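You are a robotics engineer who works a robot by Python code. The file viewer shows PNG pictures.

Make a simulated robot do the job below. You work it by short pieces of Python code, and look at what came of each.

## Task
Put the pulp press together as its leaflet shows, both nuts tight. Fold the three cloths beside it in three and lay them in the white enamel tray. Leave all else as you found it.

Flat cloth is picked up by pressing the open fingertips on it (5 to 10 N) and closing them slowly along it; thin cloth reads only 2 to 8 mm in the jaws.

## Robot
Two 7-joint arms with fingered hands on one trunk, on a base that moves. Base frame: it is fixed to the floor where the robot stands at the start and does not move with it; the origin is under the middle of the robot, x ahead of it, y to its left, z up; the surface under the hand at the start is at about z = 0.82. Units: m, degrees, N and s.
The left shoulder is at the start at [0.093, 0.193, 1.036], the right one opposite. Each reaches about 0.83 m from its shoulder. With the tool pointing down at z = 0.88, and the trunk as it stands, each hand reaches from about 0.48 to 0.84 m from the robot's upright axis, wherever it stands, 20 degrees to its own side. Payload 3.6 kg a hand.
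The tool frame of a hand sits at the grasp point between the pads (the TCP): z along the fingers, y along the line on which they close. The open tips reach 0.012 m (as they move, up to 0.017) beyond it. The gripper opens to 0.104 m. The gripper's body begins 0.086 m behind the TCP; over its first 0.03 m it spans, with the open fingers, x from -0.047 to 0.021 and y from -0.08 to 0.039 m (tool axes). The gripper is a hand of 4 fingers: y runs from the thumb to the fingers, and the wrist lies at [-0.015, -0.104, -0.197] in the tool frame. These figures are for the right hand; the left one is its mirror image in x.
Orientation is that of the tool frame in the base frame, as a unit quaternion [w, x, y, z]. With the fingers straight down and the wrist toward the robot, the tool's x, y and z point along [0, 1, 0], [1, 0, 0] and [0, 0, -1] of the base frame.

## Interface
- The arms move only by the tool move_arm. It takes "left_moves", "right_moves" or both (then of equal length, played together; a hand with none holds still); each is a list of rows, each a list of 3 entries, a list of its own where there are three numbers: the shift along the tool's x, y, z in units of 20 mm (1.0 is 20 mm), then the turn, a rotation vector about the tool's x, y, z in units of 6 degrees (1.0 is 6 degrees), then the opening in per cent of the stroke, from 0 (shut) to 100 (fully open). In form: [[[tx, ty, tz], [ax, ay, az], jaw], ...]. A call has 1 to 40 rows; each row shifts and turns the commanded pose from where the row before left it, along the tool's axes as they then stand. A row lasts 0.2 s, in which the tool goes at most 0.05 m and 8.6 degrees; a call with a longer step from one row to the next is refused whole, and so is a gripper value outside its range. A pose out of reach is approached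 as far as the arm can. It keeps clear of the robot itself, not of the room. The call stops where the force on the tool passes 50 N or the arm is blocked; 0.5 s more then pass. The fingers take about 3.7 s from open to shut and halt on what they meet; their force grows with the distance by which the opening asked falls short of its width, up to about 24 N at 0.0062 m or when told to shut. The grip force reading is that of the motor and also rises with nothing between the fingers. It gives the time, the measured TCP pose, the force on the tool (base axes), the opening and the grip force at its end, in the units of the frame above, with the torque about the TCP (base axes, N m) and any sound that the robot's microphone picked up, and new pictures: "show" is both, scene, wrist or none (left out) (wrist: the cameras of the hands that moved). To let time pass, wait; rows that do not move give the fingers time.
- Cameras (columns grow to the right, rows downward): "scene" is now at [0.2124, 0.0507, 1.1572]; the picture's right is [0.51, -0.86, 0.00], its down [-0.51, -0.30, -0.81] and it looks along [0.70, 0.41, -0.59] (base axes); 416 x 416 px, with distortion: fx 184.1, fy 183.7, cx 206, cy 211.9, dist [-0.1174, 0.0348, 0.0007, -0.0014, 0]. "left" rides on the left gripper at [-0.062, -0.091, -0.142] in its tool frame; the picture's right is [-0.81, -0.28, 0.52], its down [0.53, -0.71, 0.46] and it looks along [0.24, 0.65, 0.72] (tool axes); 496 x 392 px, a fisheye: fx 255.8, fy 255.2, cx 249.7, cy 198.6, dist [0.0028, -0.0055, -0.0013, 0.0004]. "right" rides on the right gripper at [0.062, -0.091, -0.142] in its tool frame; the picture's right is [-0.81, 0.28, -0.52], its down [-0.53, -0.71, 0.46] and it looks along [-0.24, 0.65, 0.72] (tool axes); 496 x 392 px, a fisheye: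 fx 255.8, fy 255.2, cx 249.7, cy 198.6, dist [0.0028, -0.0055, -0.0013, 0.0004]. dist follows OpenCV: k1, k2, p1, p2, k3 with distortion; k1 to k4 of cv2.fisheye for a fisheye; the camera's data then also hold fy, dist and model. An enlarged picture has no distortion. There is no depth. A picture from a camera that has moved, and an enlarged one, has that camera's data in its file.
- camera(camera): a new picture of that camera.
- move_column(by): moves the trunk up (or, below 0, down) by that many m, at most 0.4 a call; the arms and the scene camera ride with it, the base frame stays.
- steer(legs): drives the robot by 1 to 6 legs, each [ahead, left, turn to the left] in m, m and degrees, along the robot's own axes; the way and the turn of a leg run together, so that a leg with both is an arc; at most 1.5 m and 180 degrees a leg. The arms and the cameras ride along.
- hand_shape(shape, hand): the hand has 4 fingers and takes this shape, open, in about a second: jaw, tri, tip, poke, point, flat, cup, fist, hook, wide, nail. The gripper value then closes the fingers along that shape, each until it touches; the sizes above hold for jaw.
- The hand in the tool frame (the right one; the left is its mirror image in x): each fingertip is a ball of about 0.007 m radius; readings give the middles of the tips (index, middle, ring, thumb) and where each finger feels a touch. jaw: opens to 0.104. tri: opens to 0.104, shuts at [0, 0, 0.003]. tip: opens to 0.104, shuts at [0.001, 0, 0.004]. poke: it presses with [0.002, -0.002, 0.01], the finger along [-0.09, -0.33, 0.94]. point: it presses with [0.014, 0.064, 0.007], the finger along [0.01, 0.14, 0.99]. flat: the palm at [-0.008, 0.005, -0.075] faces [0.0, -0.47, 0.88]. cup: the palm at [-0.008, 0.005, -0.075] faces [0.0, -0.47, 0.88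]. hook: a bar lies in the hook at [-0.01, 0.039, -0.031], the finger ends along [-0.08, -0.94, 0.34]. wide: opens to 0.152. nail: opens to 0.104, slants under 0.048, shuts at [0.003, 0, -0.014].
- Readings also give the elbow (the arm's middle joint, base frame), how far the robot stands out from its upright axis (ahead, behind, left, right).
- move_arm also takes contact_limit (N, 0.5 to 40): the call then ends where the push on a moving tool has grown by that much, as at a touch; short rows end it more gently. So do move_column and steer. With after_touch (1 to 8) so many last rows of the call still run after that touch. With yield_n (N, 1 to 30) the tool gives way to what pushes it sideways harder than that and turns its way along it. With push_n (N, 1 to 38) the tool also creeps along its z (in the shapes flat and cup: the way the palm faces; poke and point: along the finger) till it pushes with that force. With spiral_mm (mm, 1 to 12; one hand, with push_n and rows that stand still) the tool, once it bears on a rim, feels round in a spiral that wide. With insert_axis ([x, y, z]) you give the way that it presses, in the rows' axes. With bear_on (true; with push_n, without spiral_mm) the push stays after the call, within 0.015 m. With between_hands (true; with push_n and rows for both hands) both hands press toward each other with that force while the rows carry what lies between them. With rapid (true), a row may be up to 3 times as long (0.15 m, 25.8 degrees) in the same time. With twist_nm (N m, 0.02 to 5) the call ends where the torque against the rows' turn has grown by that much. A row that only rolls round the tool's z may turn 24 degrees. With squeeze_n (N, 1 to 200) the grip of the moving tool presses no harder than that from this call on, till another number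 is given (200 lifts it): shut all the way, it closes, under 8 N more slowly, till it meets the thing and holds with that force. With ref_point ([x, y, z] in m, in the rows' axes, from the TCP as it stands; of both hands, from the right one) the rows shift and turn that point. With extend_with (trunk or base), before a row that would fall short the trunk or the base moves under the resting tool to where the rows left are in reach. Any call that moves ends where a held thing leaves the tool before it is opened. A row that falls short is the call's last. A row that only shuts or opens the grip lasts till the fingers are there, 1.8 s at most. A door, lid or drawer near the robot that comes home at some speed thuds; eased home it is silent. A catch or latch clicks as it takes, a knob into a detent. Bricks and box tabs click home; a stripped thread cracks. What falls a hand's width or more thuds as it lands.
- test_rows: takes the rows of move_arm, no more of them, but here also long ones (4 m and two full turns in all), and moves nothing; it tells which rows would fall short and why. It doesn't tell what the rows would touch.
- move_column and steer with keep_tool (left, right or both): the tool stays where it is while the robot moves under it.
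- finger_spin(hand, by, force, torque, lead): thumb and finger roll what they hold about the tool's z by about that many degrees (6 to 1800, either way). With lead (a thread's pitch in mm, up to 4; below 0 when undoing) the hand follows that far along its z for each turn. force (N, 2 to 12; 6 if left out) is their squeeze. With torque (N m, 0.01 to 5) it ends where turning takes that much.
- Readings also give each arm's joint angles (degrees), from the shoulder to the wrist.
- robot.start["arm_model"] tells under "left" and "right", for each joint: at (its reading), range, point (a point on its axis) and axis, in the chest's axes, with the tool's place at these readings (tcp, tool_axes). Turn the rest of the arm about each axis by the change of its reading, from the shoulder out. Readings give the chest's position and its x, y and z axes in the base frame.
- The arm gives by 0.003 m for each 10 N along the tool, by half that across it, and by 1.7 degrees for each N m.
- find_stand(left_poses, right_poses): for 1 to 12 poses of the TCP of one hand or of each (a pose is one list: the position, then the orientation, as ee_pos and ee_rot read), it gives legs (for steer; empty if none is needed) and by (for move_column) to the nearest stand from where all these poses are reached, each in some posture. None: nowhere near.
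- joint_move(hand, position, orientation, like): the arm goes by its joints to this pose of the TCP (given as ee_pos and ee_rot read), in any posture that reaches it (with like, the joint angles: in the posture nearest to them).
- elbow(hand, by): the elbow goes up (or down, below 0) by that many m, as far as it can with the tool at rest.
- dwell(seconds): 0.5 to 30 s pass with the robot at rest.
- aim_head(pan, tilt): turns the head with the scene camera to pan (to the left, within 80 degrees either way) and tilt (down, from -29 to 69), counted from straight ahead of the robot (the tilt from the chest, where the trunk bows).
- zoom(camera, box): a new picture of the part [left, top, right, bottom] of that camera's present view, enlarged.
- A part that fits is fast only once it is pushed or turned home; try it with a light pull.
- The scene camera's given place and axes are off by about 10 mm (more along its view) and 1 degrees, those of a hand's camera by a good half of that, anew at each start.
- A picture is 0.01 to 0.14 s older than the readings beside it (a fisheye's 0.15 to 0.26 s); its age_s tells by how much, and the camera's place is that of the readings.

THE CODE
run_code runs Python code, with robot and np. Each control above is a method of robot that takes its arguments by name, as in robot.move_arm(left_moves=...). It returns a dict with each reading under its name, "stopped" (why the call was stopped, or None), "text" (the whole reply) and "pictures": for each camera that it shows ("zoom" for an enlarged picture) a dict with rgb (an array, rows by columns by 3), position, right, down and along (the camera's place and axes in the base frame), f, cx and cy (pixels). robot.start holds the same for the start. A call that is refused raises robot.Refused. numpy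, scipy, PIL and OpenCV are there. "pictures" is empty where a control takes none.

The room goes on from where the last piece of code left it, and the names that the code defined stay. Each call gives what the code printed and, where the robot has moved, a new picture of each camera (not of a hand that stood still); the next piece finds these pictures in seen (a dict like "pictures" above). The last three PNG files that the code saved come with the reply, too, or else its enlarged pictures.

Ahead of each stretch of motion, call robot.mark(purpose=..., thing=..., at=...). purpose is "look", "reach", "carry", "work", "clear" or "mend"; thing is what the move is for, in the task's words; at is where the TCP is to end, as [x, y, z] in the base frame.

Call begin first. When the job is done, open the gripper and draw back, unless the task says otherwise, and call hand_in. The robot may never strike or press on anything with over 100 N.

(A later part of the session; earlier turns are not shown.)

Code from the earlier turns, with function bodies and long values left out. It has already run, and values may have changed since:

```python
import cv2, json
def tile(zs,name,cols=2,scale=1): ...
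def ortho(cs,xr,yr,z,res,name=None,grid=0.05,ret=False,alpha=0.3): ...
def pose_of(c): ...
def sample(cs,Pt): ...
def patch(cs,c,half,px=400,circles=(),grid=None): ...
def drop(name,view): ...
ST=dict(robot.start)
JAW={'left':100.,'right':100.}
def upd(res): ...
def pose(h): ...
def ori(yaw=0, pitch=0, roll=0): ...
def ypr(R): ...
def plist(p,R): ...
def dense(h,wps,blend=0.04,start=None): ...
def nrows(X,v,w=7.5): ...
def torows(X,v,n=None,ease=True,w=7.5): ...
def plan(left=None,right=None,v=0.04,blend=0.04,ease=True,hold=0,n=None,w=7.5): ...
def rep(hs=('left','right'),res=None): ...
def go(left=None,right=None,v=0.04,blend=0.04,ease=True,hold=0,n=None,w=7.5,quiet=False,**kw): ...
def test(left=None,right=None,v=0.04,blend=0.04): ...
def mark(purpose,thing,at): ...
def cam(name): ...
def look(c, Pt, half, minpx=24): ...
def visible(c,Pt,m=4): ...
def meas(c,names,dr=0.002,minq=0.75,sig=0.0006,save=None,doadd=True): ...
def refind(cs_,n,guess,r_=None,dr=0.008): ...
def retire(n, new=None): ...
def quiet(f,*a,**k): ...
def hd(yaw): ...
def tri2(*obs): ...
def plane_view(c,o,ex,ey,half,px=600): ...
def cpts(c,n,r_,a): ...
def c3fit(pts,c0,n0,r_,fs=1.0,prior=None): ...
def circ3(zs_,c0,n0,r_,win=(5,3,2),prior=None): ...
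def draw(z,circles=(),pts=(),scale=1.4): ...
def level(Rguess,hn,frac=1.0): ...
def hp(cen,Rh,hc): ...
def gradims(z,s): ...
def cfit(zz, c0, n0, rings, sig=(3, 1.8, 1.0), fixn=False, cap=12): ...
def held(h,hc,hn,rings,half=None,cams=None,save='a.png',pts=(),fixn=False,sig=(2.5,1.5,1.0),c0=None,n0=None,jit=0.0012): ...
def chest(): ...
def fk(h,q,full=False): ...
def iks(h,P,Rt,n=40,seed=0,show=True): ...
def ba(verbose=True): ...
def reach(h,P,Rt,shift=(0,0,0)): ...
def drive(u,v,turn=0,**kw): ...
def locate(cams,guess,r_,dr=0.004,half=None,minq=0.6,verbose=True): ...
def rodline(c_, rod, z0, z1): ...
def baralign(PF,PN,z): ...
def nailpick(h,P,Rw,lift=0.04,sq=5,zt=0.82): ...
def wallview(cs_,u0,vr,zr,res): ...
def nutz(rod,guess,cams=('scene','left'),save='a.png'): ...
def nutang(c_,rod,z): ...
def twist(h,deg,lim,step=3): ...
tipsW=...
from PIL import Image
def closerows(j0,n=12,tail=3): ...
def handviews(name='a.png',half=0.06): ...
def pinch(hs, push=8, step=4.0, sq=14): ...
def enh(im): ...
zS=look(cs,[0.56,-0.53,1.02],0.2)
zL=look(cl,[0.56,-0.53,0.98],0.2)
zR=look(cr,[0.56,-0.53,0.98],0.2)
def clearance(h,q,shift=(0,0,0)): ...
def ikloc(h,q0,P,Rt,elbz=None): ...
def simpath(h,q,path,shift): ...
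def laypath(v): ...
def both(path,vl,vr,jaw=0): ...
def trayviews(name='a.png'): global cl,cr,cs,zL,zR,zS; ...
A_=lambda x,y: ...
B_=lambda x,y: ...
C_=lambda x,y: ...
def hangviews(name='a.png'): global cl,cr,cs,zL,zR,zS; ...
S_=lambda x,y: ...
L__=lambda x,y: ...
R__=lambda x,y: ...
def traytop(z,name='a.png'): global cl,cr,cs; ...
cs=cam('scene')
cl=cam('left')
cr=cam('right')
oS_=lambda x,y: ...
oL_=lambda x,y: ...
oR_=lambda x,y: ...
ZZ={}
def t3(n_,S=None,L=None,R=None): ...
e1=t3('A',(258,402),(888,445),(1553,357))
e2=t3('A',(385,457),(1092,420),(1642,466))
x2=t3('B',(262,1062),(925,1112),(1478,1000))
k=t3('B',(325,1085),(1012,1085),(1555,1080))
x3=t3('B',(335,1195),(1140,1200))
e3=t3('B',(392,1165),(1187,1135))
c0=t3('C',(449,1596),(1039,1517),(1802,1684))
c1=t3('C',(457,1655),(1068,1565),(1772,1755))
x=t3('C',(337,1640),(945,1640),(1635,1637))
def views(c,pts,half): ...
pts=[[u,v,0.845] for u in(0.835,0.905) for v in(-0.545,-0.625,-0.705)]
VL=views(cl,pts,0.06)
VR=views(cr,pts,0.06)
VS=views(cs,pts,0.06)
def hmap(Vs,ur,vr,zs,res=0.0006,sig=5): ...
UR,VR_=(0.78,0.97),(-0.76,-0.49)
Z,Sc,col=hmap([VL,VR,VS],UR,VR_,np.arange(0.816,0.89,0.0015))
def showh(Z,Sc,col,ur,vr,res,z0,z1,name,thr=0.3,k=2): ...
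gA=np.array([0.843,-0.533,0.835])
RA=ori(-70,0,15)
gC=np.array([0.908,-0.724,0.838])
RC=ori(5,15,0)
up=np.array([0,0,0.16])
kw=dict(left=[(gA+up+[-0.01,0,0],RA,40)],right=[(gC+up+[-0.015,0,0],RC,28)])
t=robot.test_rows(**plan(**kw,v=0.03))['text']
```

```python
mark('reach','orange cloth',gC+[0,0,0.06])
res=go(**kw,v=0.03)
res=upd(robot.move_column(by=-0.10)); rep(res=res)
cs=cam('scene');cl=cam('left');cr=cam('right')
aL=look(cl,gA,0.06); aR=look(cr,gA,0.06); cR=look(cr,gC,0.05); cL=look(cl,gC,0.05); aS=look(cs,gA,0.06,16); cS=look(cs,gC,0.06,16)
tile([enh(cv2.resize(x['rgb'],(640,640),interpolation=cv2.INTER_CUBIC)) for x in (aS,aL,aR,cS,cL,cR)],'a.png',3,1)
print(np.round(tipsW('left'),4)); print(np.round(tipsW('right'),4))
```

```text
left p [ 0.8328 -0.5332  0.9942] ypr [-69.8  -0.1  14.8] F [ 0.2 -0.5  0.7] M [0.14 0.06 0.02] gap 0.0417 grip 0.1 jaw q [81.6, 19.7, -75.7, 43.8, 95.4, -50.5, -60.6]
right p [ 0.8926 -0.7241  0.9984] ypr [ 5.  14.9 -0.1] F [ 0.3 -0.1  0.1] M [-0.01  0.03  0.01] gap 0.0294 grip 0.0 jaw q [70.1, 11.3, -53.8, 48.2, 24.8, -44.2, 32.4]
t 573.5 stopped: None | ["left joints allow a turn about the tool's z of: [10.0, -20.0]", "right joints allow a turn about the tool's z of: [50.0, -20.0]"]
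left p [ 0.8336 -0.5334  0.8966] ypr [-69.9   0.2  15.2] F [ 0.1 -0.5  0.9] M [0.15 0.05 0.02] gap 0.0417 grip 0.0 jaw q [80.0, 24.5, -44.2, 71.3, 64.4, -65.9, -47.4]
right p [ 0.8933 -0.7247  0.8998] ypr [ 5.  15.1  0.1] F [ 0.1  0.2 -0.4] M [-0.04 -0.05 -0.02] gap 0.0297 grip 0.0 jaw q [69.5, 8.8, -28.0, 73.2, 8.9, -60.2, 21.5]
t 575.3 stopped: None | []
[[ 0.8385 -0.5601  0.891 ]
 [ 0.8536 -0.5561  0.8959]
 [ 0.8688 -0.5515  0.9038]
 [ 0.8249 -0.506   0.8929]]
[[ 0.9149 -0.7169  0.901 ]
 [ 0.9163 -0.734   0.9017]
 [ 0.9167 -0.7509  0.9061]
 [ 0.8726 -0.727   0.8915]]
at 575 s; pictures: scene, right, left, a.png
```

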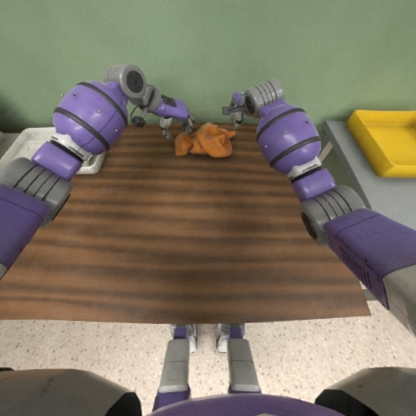

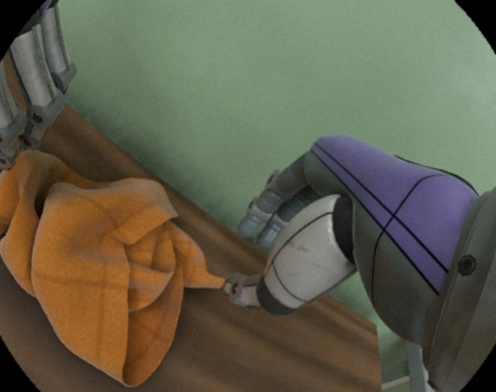

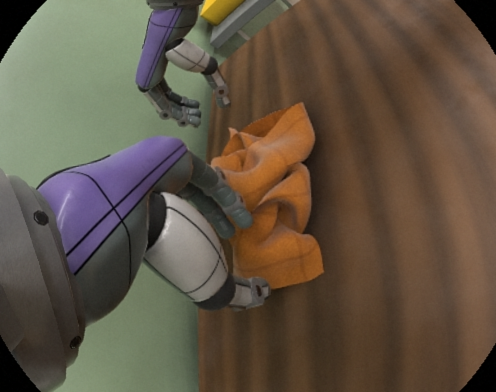

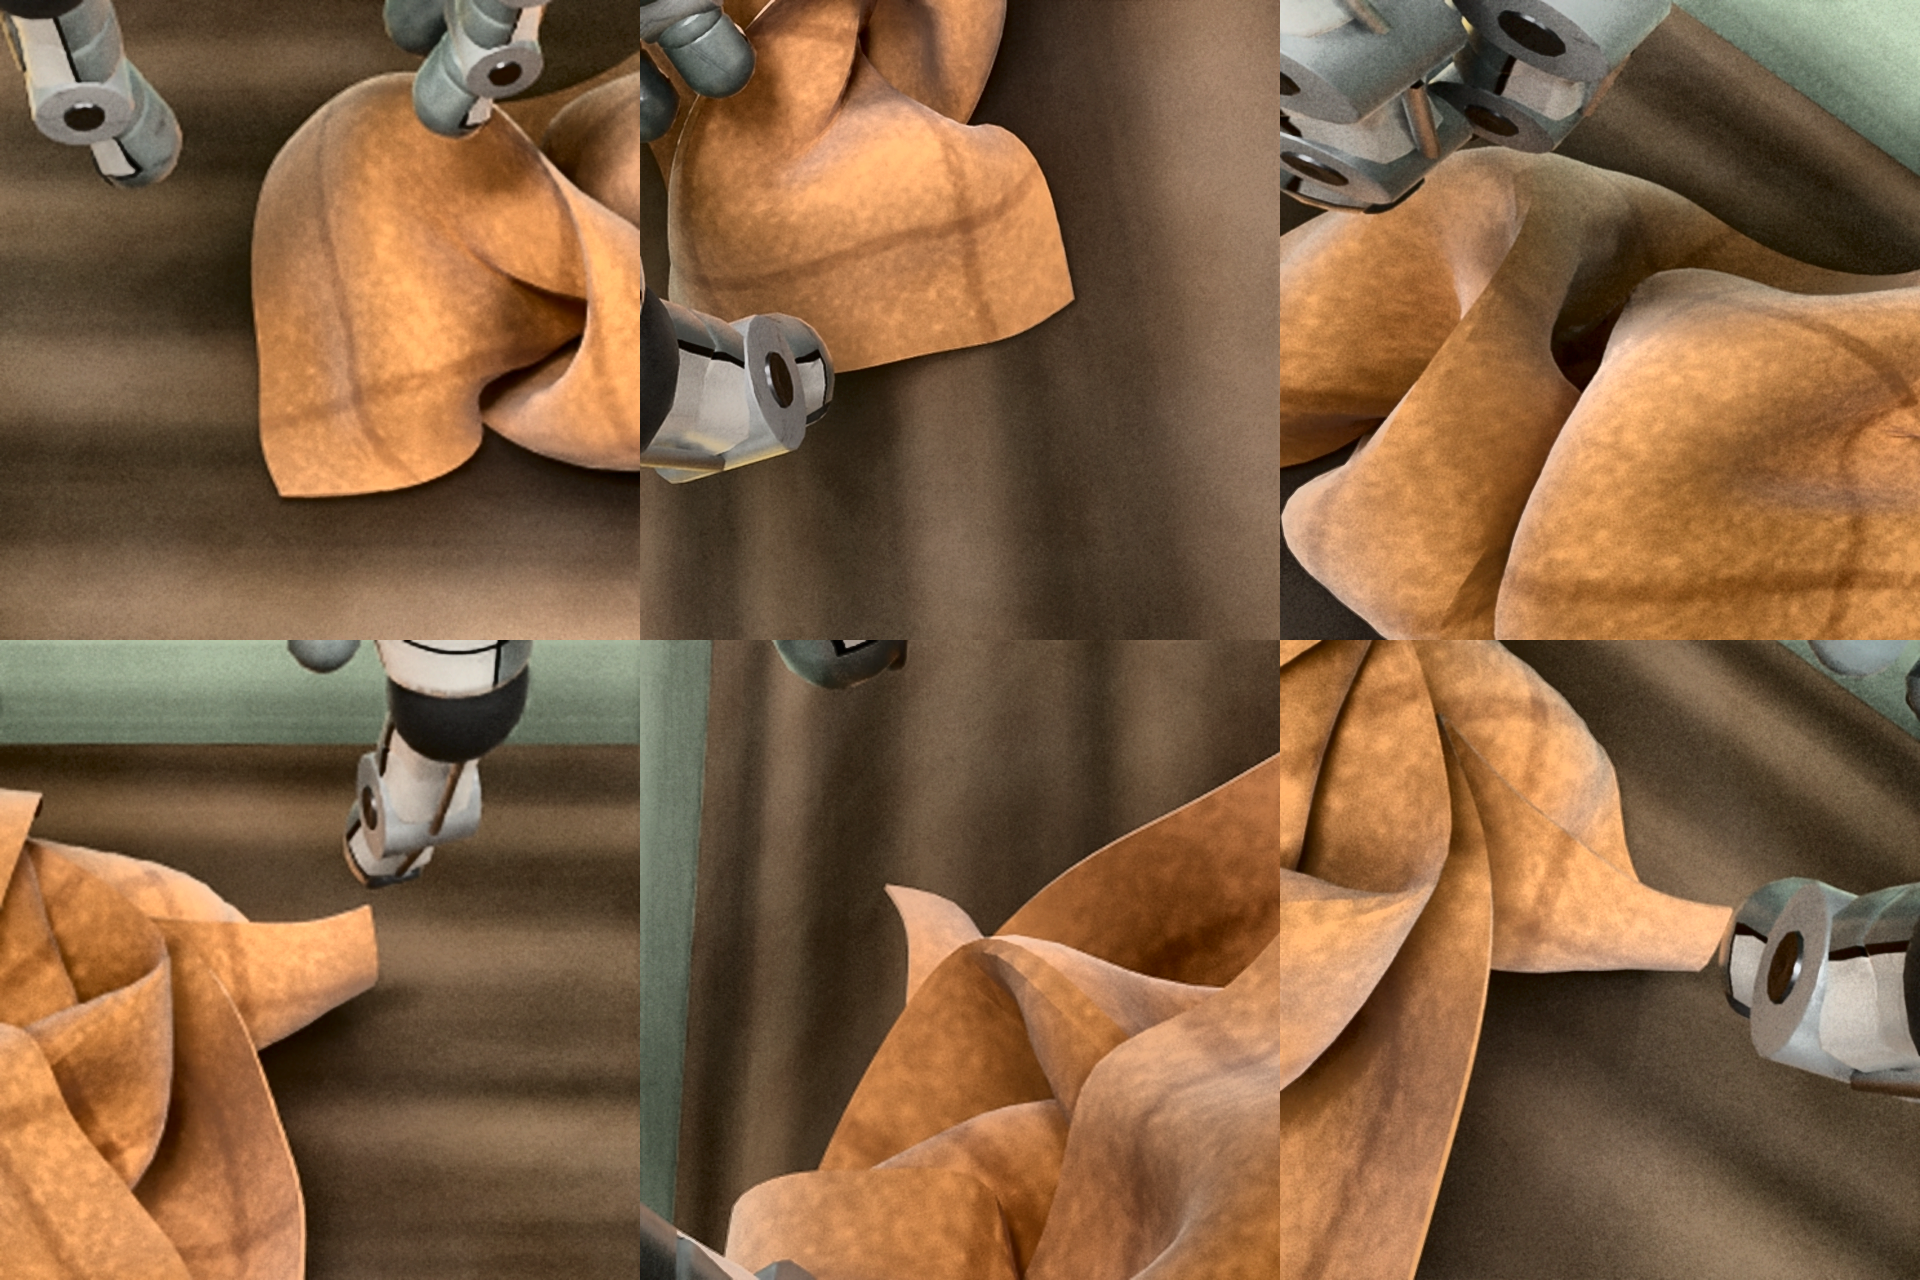

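```python
print(tri2((cS,(247*416/640,(922-640)*416/640)),(cR,((1638-1280)*496/640,(880-640)*496/640))))
print(tri2((cS,(371*416/640,(906-640)*416/640)),(cR,((1735-1280)*496/640,(906-640)*496/640)),(cL,((886-640)*496/640,(885-640)*496/640))))
gA=np.array([0.840,-0.532,0.8325]); RA=ori(-72,0,12)
gC=np.array([0.909,-0.7235,0.836]); RC=ori(10,10,0)
mark('reach','orange cloth',gC)
kw=dict(left=[(gA+[-0.003,0,0.035],RA,37),(gA,RA,37)],right=[(gC+[-0.001,0,0.035],RC,23),(gC,RC,23)])
t=robot.test_rows(**plan(**kw,v=0.012,blend=0.015))['text']; print(t.split('\n')[0])
res=go(**kw,v=0.012,blend=0.015,contact_limit=4)
def two(name='a.png',hl=0.05):
    global cs,cl,cr
    cs=cam('scene');cl=cam('left');cr=cam('right'); pl=pose('left')[0];pr=pose('right')[0]
    Z=[look(cs,pl,hl,16),look(cl,pl,hl),look(cr,pl,hl),look(cs,pr,hl,16),look(cl,pr,hl),look(cr,pr,hl)]
    tile([enh(cv2.resize(x['rgb'],(640,640),interpolation=cv2.INTER_CUBIC)) for x in Z],name,3,1); return Z
Z6=two()
print(np.round(tipsW('left'),4)); print(np.round(tipsW('right'),4))
```

```text
(array([ 0.89312755, -0.71041597,  0.86000877]), [0.0043, 0.0043])
(array([ 0.90715572, -0.73237164,  0.85135639]), [0.0003, 0.0002, 0.0002])
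every row is in reach
left p [ 0.8394 -0.5324  0.8348] ypr [-72.1  -0.   11.6] F [ 0.3 -0.1  1.7] M [0.06 0.03 0.02] gap 0.039 grip 0.1 jaw q [79.1, 19.4, -43.8, 56.1, 68.7, -62.6, -60.0]
right p [ 0.908  -0.7232  0.836 ] ypr [ 9.8 10.  -0.2] F [ 0.3  0.5 -0.1] M [-0.08 -0.   -0.03] gap 0.0252 grip 0.2 jaw q [74.1, 6.7, -31.0, 53.9, 17.2, -49.6, 13.1]
t 578.8 stopped: stopped in row 8 (left hand): the force on the tool changed by as much as was asked; the commanded pose now lies on the row's line, as far along as the tool got | ["left joints allow a turn about the tool's z of: [20.0, -160.0]", "right joints allow a turn about the tool's z of: [60.0, -40.0]", "stopped in row 8 (left hand): the force on the tool changed by as much as was asked; the commanded pose now lies on the row's line, as far along as the tool got"]
[[ 0.8424 -0.5586  0.8302]
 [ 0.8582 -0.5542  0.8326]
 [ 0.8741 -0.5494  0.8402]
 [ 0.8316 -0.5061  0.8317]]
[[ 0.9258 -0.7137  0.8349]
 [ 0.9293 -0.7302  0.8356]
 [ 0.932  -0.7463  0.839 ]
 [ 0.8885 -0.7266  0.8298]]
at 579 s; pictures: scene, right, left, a.png
```

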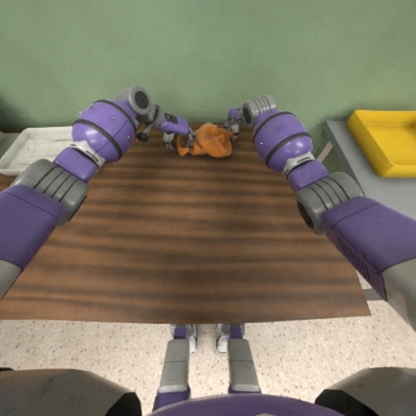

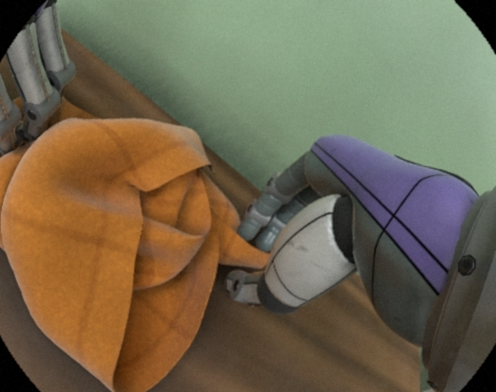

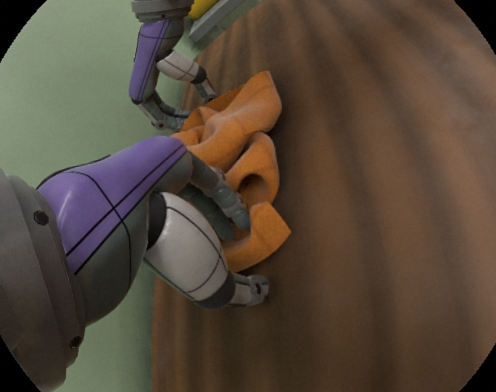

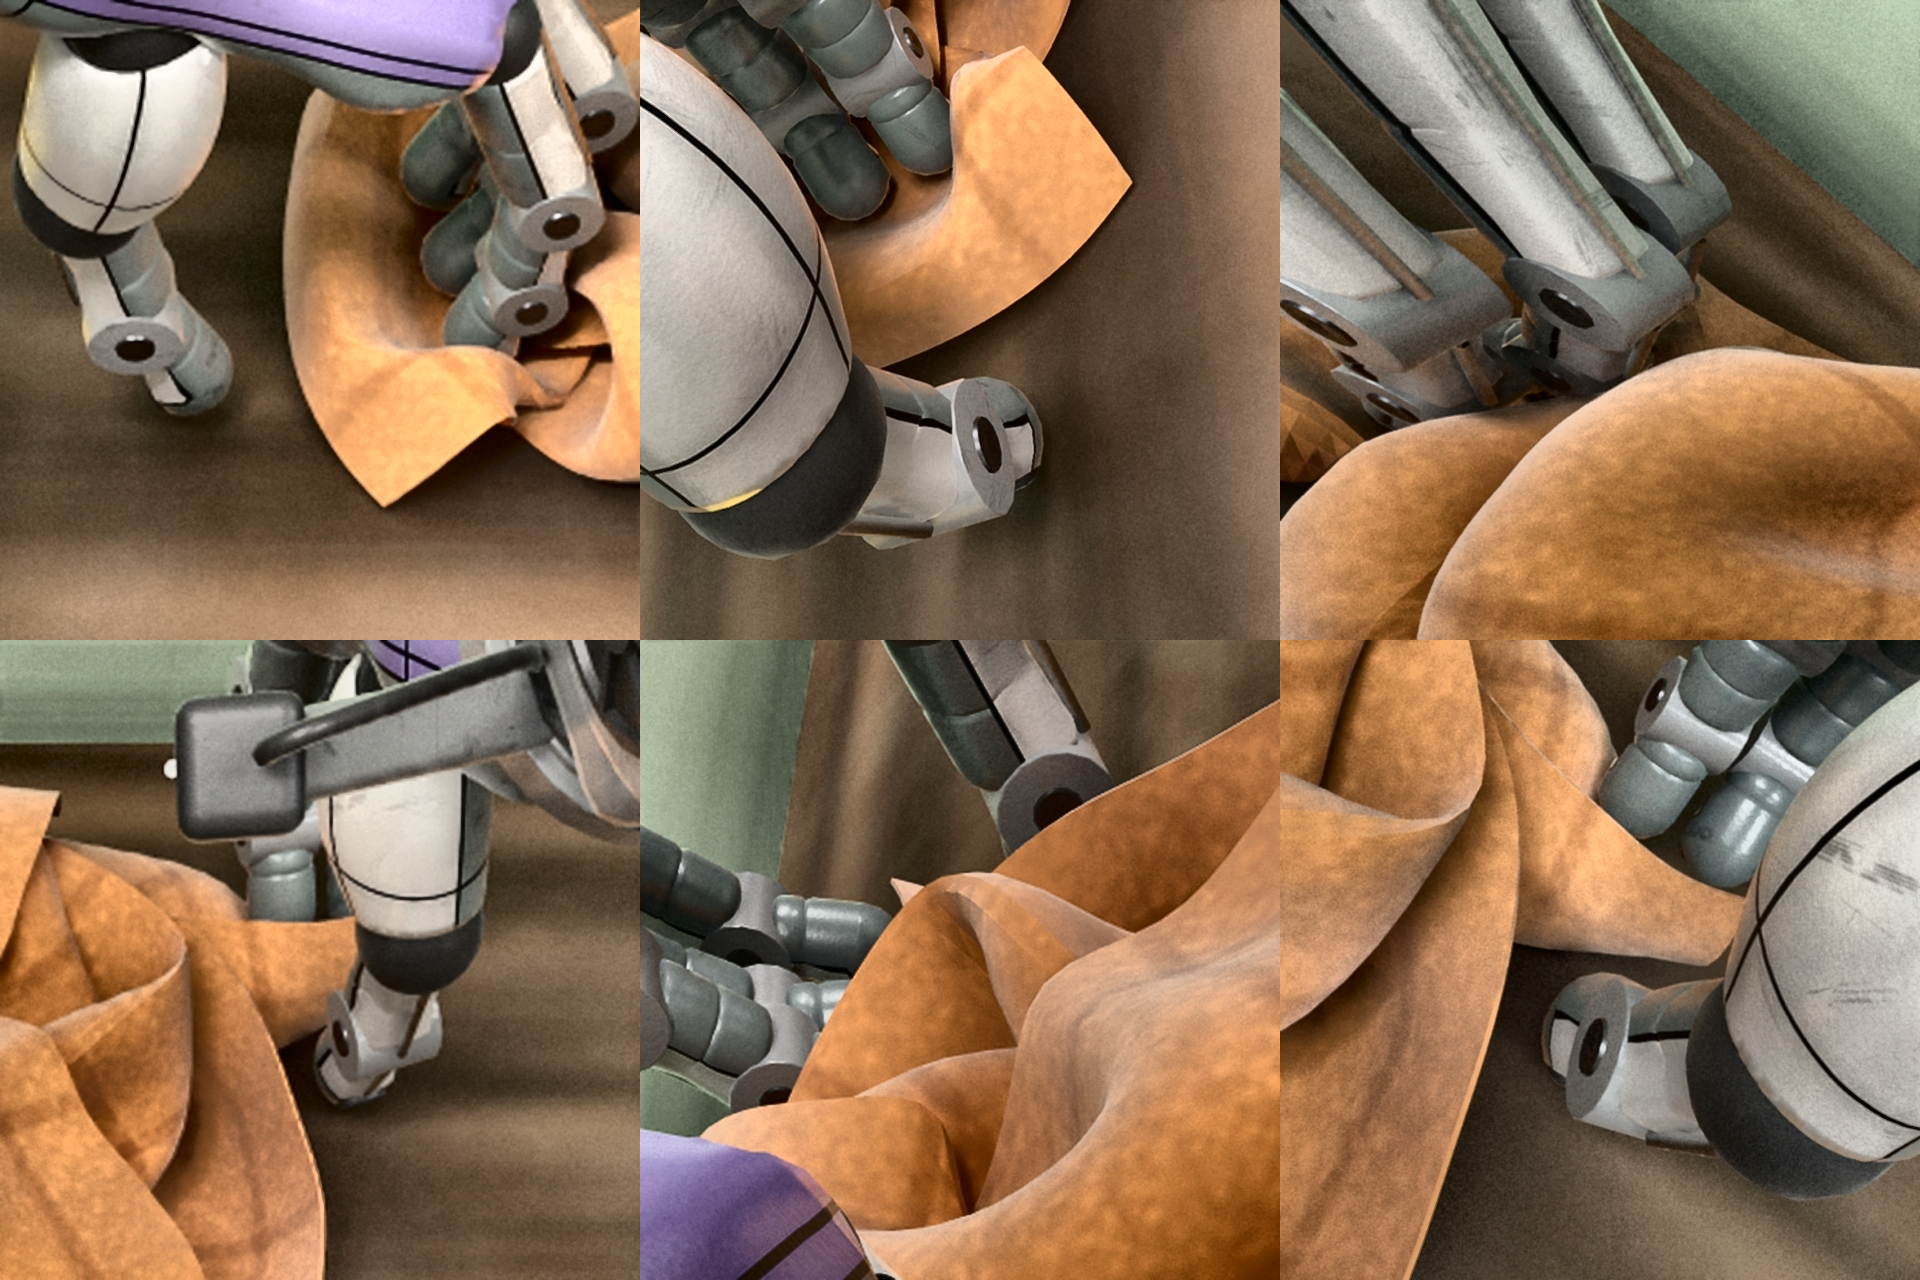

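```python
mark('work','orange cloth',gC)
rl=closerows(37,8,1); rl[0][0]=[0,0,0.08]
rr=closerows(23,8,1)
res=upd(robot.move_arm(left_moves=rl,right_moves=rr,squeeze_n=14)); JAW['left']=JAW['right']=0; rep(res=res)
for h in('left','right'): print(np.round(ST[h+'_fingertips'],4).tolist())
Z6=two()
```

```text
left p [ 0.8394 -0.5314  0.8331] ypr [-72.   -0.1  11.6] F [ 0.2 -0.7  1.3] M [0.17 0.07 0.02] gap 0.0093 grip 14.4 jaw q [79.1, 19.4, -43.8, 55.9, 68.7, -62.5, -60.2]
right p [ 0.9082 -0.7234  0.836 ] ypr [ 9.8 10.  -0.2] F [ 0.4  0.4 -0.1] M [-0.07  0.01 -0.02] gap 0.006 grip 13.8 jaw q [74.1, 6.7, -31.0, 53.9, 17.2, -49.5, 13.1]
t 582.7 stopped: None | ['left_mean force: [0.8, -0.42, 1.38]', 'right_mean force: [0.15, 0.49, -0.13]', "left joints allow a turn about the tool's z of: [20.0, -140.0]", "right joints allow a turn about the tool's z of: [60.0, -40.0]"]
[[-0.0061, 0.0102, 0.0027], [0.0115, 0.0107, 0.003], [0.0263, 0.0068, 0.0008], [-0.0008, -0.0039, -0.0002]]
[[0.006, 0.0097, 0.0026], [-0.0106, 0.0084, 0.0021], [-0.028, 0.0064, 0.0], [0.001, -0.0021, -0.0005]]
at 584 s; pictures: scene, right, left, a.png
```

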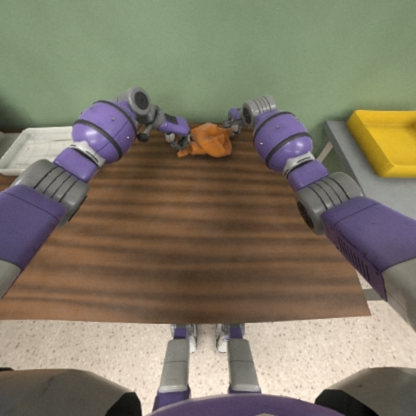

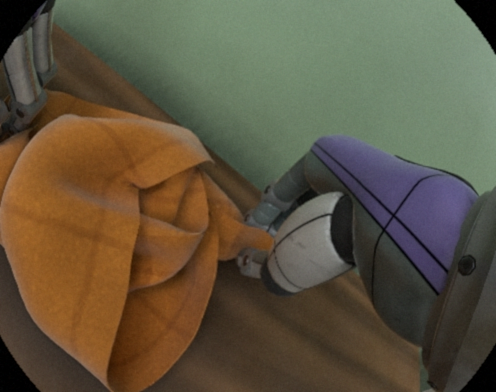

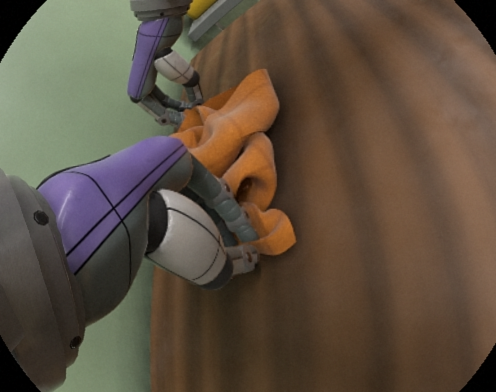

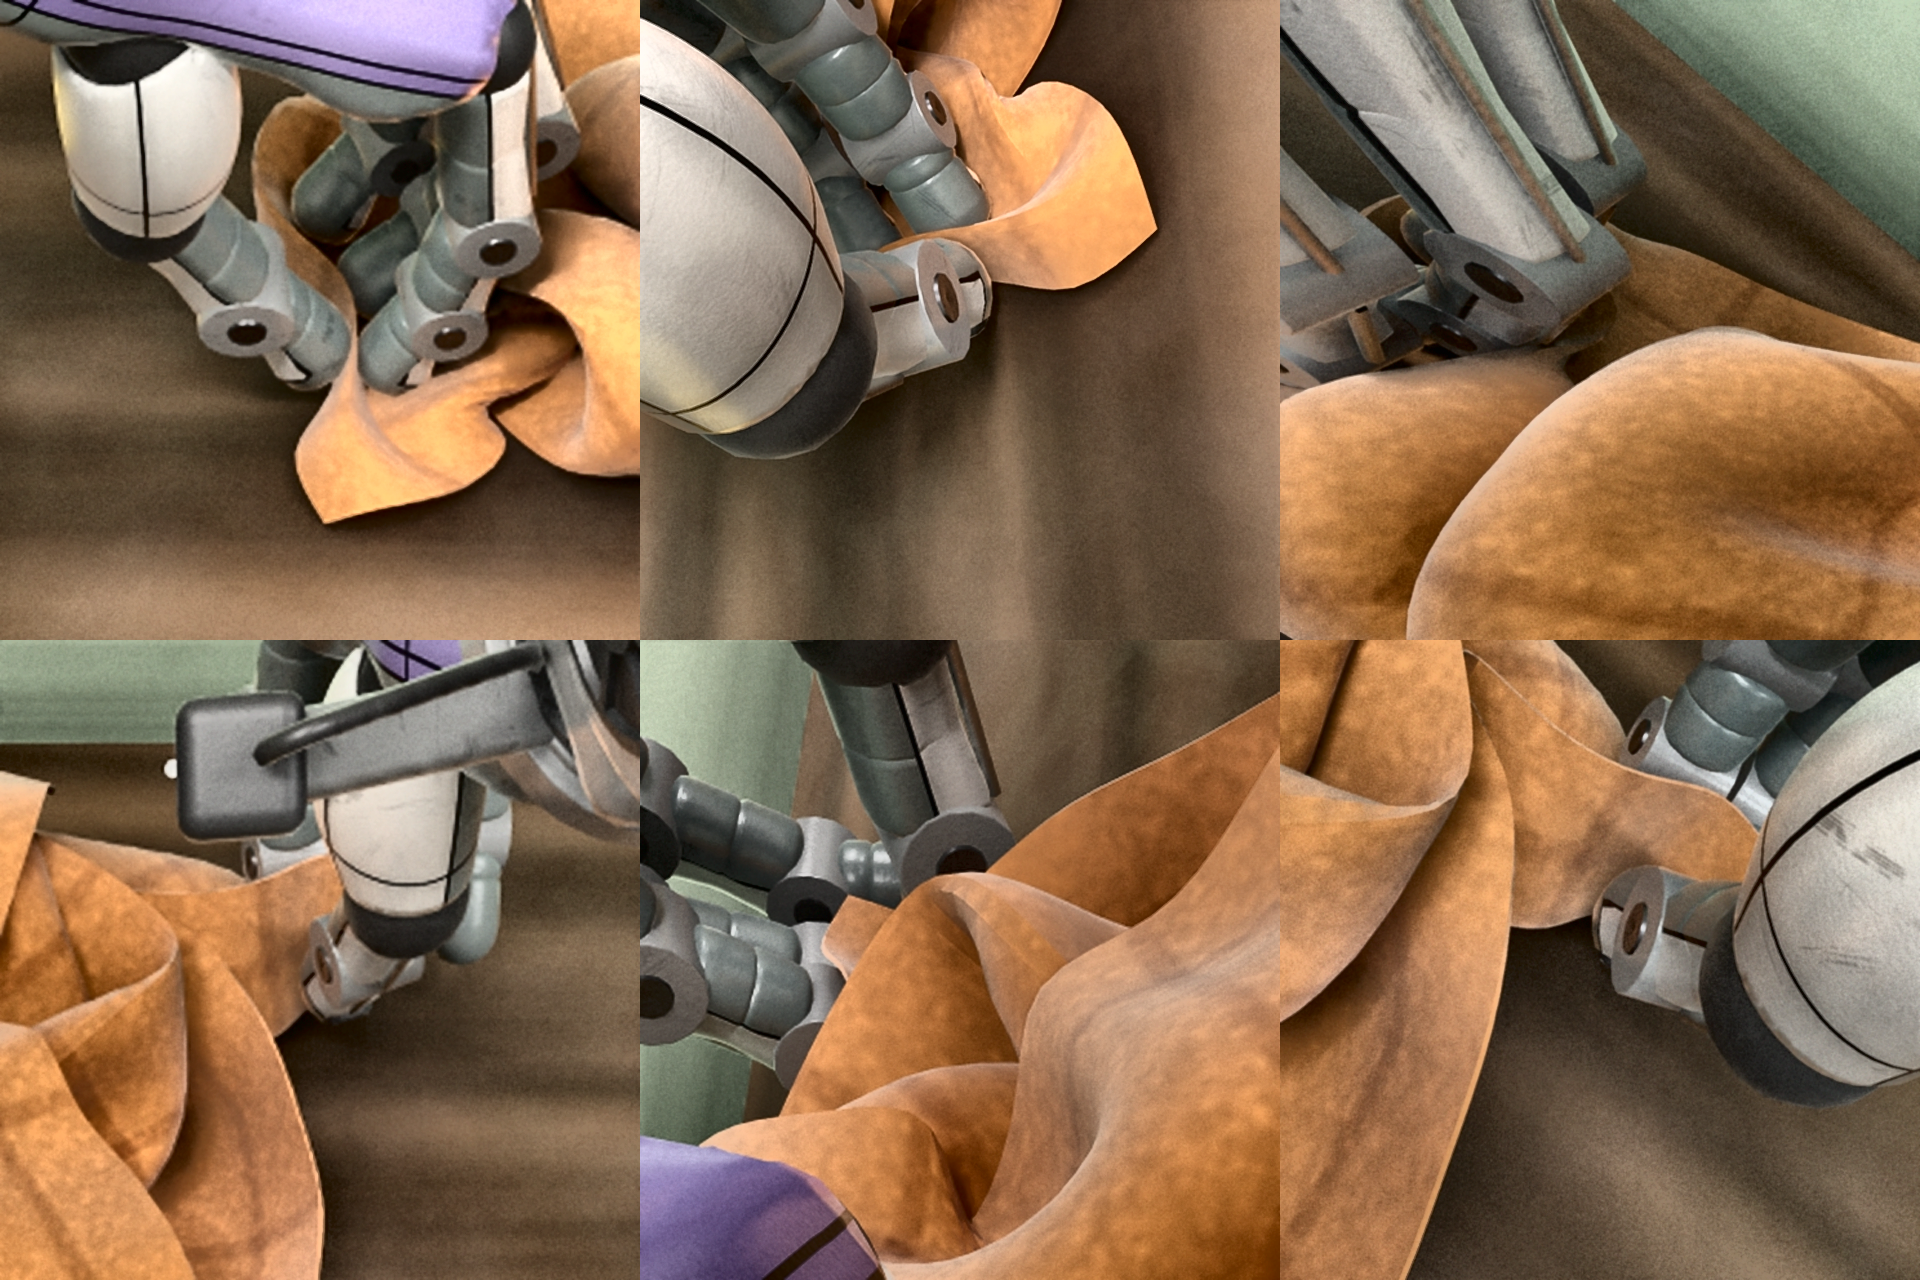

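```python
pl,Rl=pose('left'); pr,Rr=pose('right')
mark('work','orange cloth',[0.72,-0.74,1.08])
kw=dict(left=[(pl+[-0.005,0,0.04],Rl,0),([0.72,-0.515,1.08],ori(-35,18,8),0)],right=[(pr+[-0.008,0,0.04],Rr,0),([0.72,-0.74,1.08],ori(15,20,0),0)])
t=robot.test_rows(**plan(**kw,v=0.018))['text']; print(t.split('\n')[0])
if 'every row' in t: res=go(**kw,v=0.018)
hangviews()
```

```text
every row is in reach
left p [ 0.7195 -0.5164  1.0796] ypr [-35.4  17.8   8.2] F [ 0.5 -0.2  0.4] M [0.09 0.08 0.01] gap 0.0093 grip 14.2 jaw q [73.1, 38.7, -27.9, 124.5, 47.4, -83.5, 16.1]
right p [ 0.721  -0.741   1.0808] ypr [15.2 19.8  0.2] F [0.4 0.  0.3] M [-0.05  0.05  0.01] gap 0.006 grip 13.8 jaw q [68.8, 26.7, -23.3, 127.3, 29.9, -95.7, 27.8]
t 588.9 stopped: None | ["left joints allow a turn about the tool's z of: [200.0, -50.0]", "right joints allow a turn about the tool's z of: [30.0, -220.0]"]
at 590 s; pictures: scene, right, left, a.png
```

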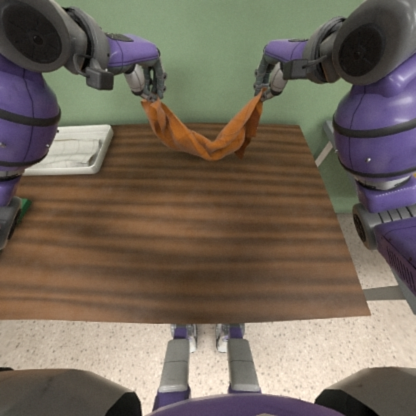

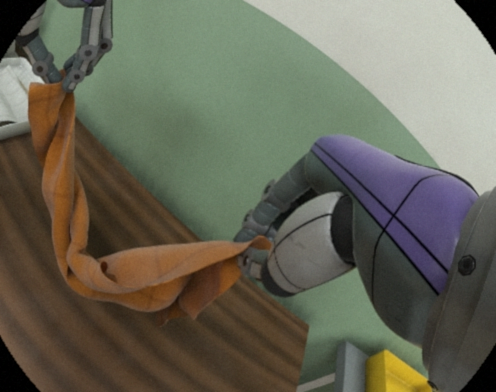

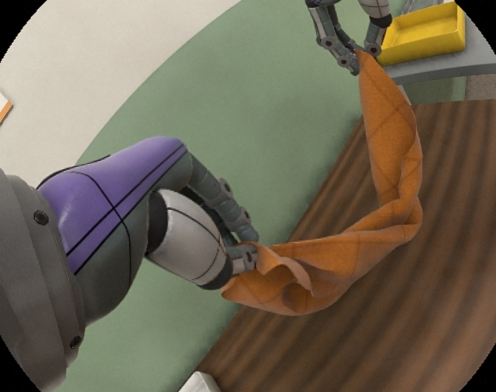

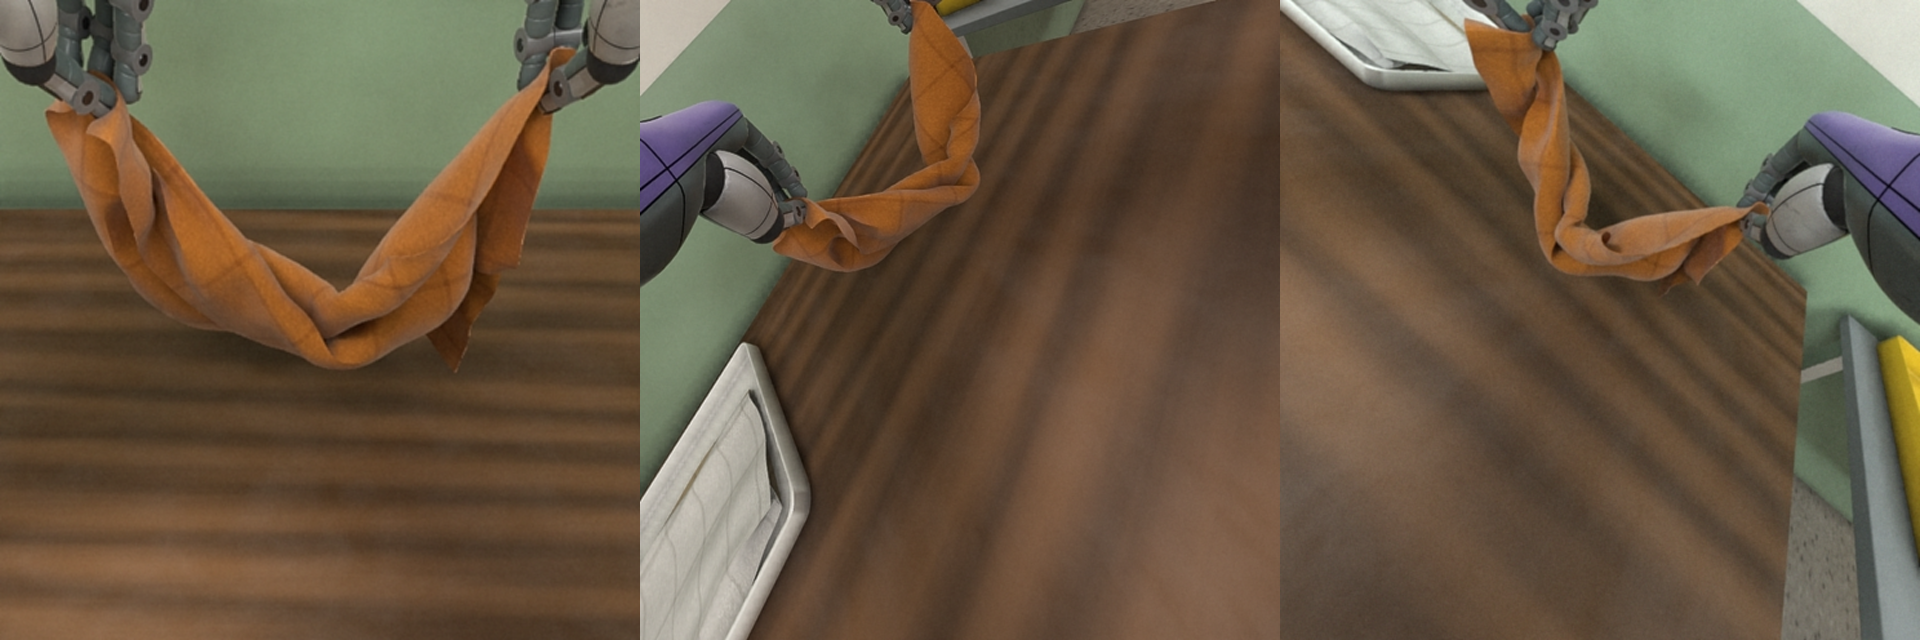

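```python
P1=[0.72,-0.53,1.03];P2=[0.72,-0.62,0.95];P3=[0.72,-0.71,0.98]
ZZ=[look(c_,P,0.075,16) for c_ in (cs,cl,cr) for P in (P1,P2,P3)]
tile([enh(cv2.resize(x['rgb'],(640,640),interpolation=cv2.INTER_CUBIC)) for x in ZZ],'a.png',3,1)
```

```text
at 590 s; pictures: a.png
```

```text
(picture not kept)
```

```python
print(tri2((ZZ[2],((1608-1280)*416/640,581*416/640)),(ZZ[8],((1703-1280)*496/640,(1611-1280)*496/640))))
pl,Rl=pose('left'); pr,Rr=pose('right')
kw=dict(left=[(pl+[-0.005,0.01,0.005],Rl,24),([0.66,-0.44,1.07],ori(-35,25,5),40)],right=[([0.72,-0.68,1.275],ori(10,55,0),0)])
t=robot.test_rows(**plan(**kw,v=0.018))['text']; print(t.split('\n')[0])
mark('work','orange cloth',[0.72,-0.68,1.37])
if 'every row' in t:
    upd(robot.move_arm(left_moves=[[[0,0,0],[0,0,0],24]])); JAW['left']=24
    res=go(left=kw['left'][1:],right=kw['right'],v=0.018)
    if not res['stopped']:
        res=upd(robot.move_column(by=0.098)); rep(res=res)
def hang1(name='a.png',h='right',dz=0.25,half=0.3):
    global cs,cl,cr,zS,zL,zR
    m=pose(h)[0]-[0,0,dz]
    cs=cam('scene');cl=cam('left');cr=cam('right')
    zS=look(cs,m,half); zL=look(cl,m,half); zR=look(cr,m,half)
    tile([enh(cv2.resize(x['rgb'],(640,640),interpolation=cv2.INTER_CUBIC)) for x in (zS,zL,zR)],name,3,1)
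hang1()
```

```text
(array([ 0.75532986, -0.73853867,  0.85521435]), [0.0001, 0.0001])
every row is in reach
left p [ 0.6596 -0.4406  1.0695] ypr [-35.   25.1   5.2] F [ 0.3 -0.4  0.8] M [0.13 0.1  0.04] gap 0.0396 grip 0.0 jaw q [43.8, 58.1, -2.6, 136.6, 60.7, -64.1, 12.7]
right p [ 0.7201 -0.6795  1.2757] ypr [10.  55.4  0.3] F [ 0.3  0.4 -0.1] M [-0.09  0.   -0.07] gap 0.006 grip 14.4 jaw q [84.5, 15.6, -30.7, 133.8, 3.7, -91.6, 34.4]
t 594.0 stopped: None | ["left joints allow a turn about the tool's z of: [210.0, -20.0]", "right joints allow a turn about the tool's z of: [70.0, -250.0]"]
left p [ 0.6597 -0.4405  1.1654] ypr [-34.8  25.1   4.7] F [ 0.3 -0.3  1.2] M [0.14 0.12 0.03] gap 0.0396 grip 0.0 jaw q [39.6, 59.4, -18.7, 125.5, 59.9, -56.4, 11.4]
right p [ 0.7212 -0.6799  1.3704] ypr [ 9.6 55.1  0.3] F [-0.3 -0.1 -0.2] M [-0.07 -0.02  0.  ] gap 0.006 grip 13.9 jaw q [61.1, 6.2, -22.9, 123.9, -0.4, -80.6, 21.8]
t 595.8 stopped: None | []
at 596 s; pictures: scene, right, left, a.png
```

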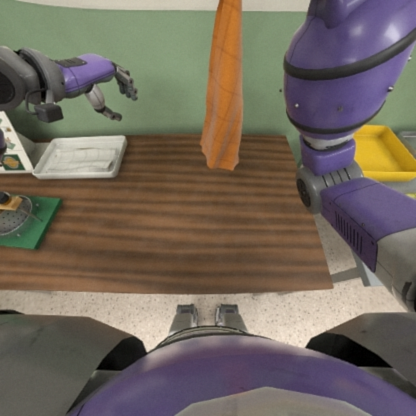

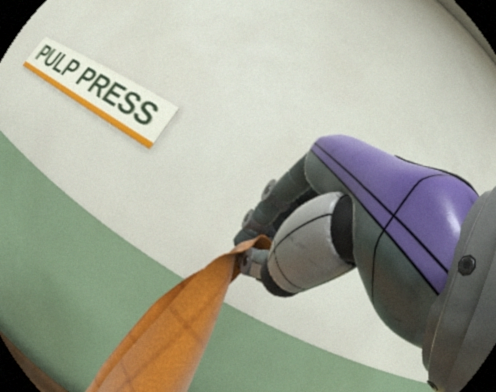

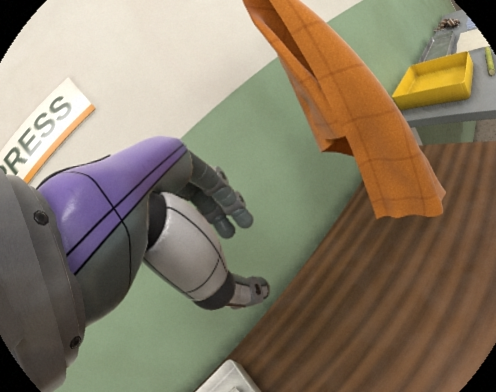

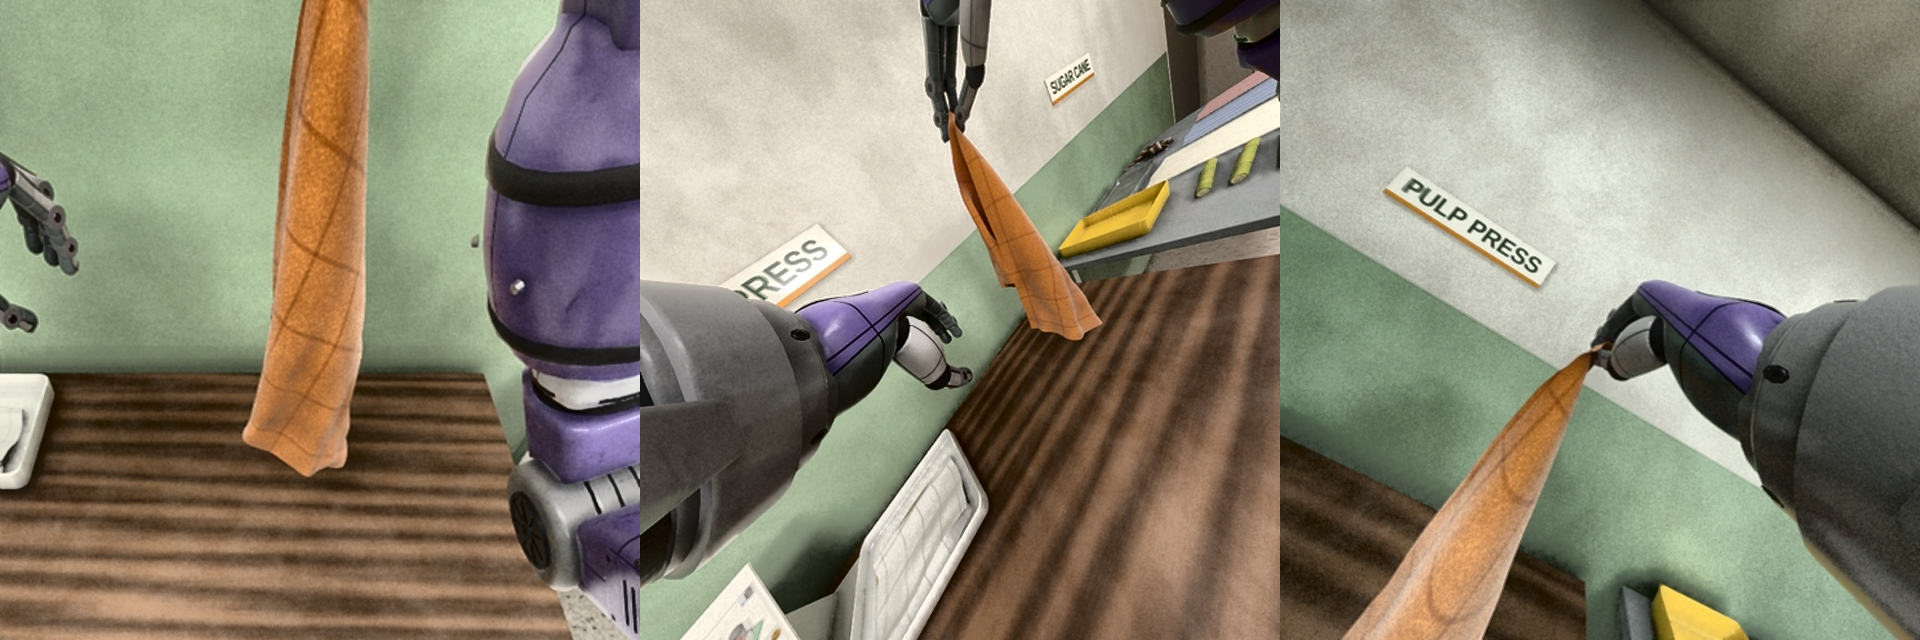

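```python
upd(robot.dwell(seconds=2))
cs=cam('scene');cl=cam('left');cr=cam('right')
ZZ=[look(c_,P,0.09,16) for c_ in (cs,cl) for P in ([0.73,-0.68,1.22],[0.73,-0.68,1.09],[0.72,-0.68,0.96])]
tile([enh(cv2.resize(x['rgb'],(640,640),interpolation=cv2.INTER_CUBIC)) for x in ZZ],'a.png',3,1)
Image.fromarray(np.hstack([cv2.resize(cs['rgb'],(784,784)),cv2.resize(cl['rgb'],(992,784))])).save('b.png')
```

```text
at 602 s; pictures: scene, a.png, b.png
```

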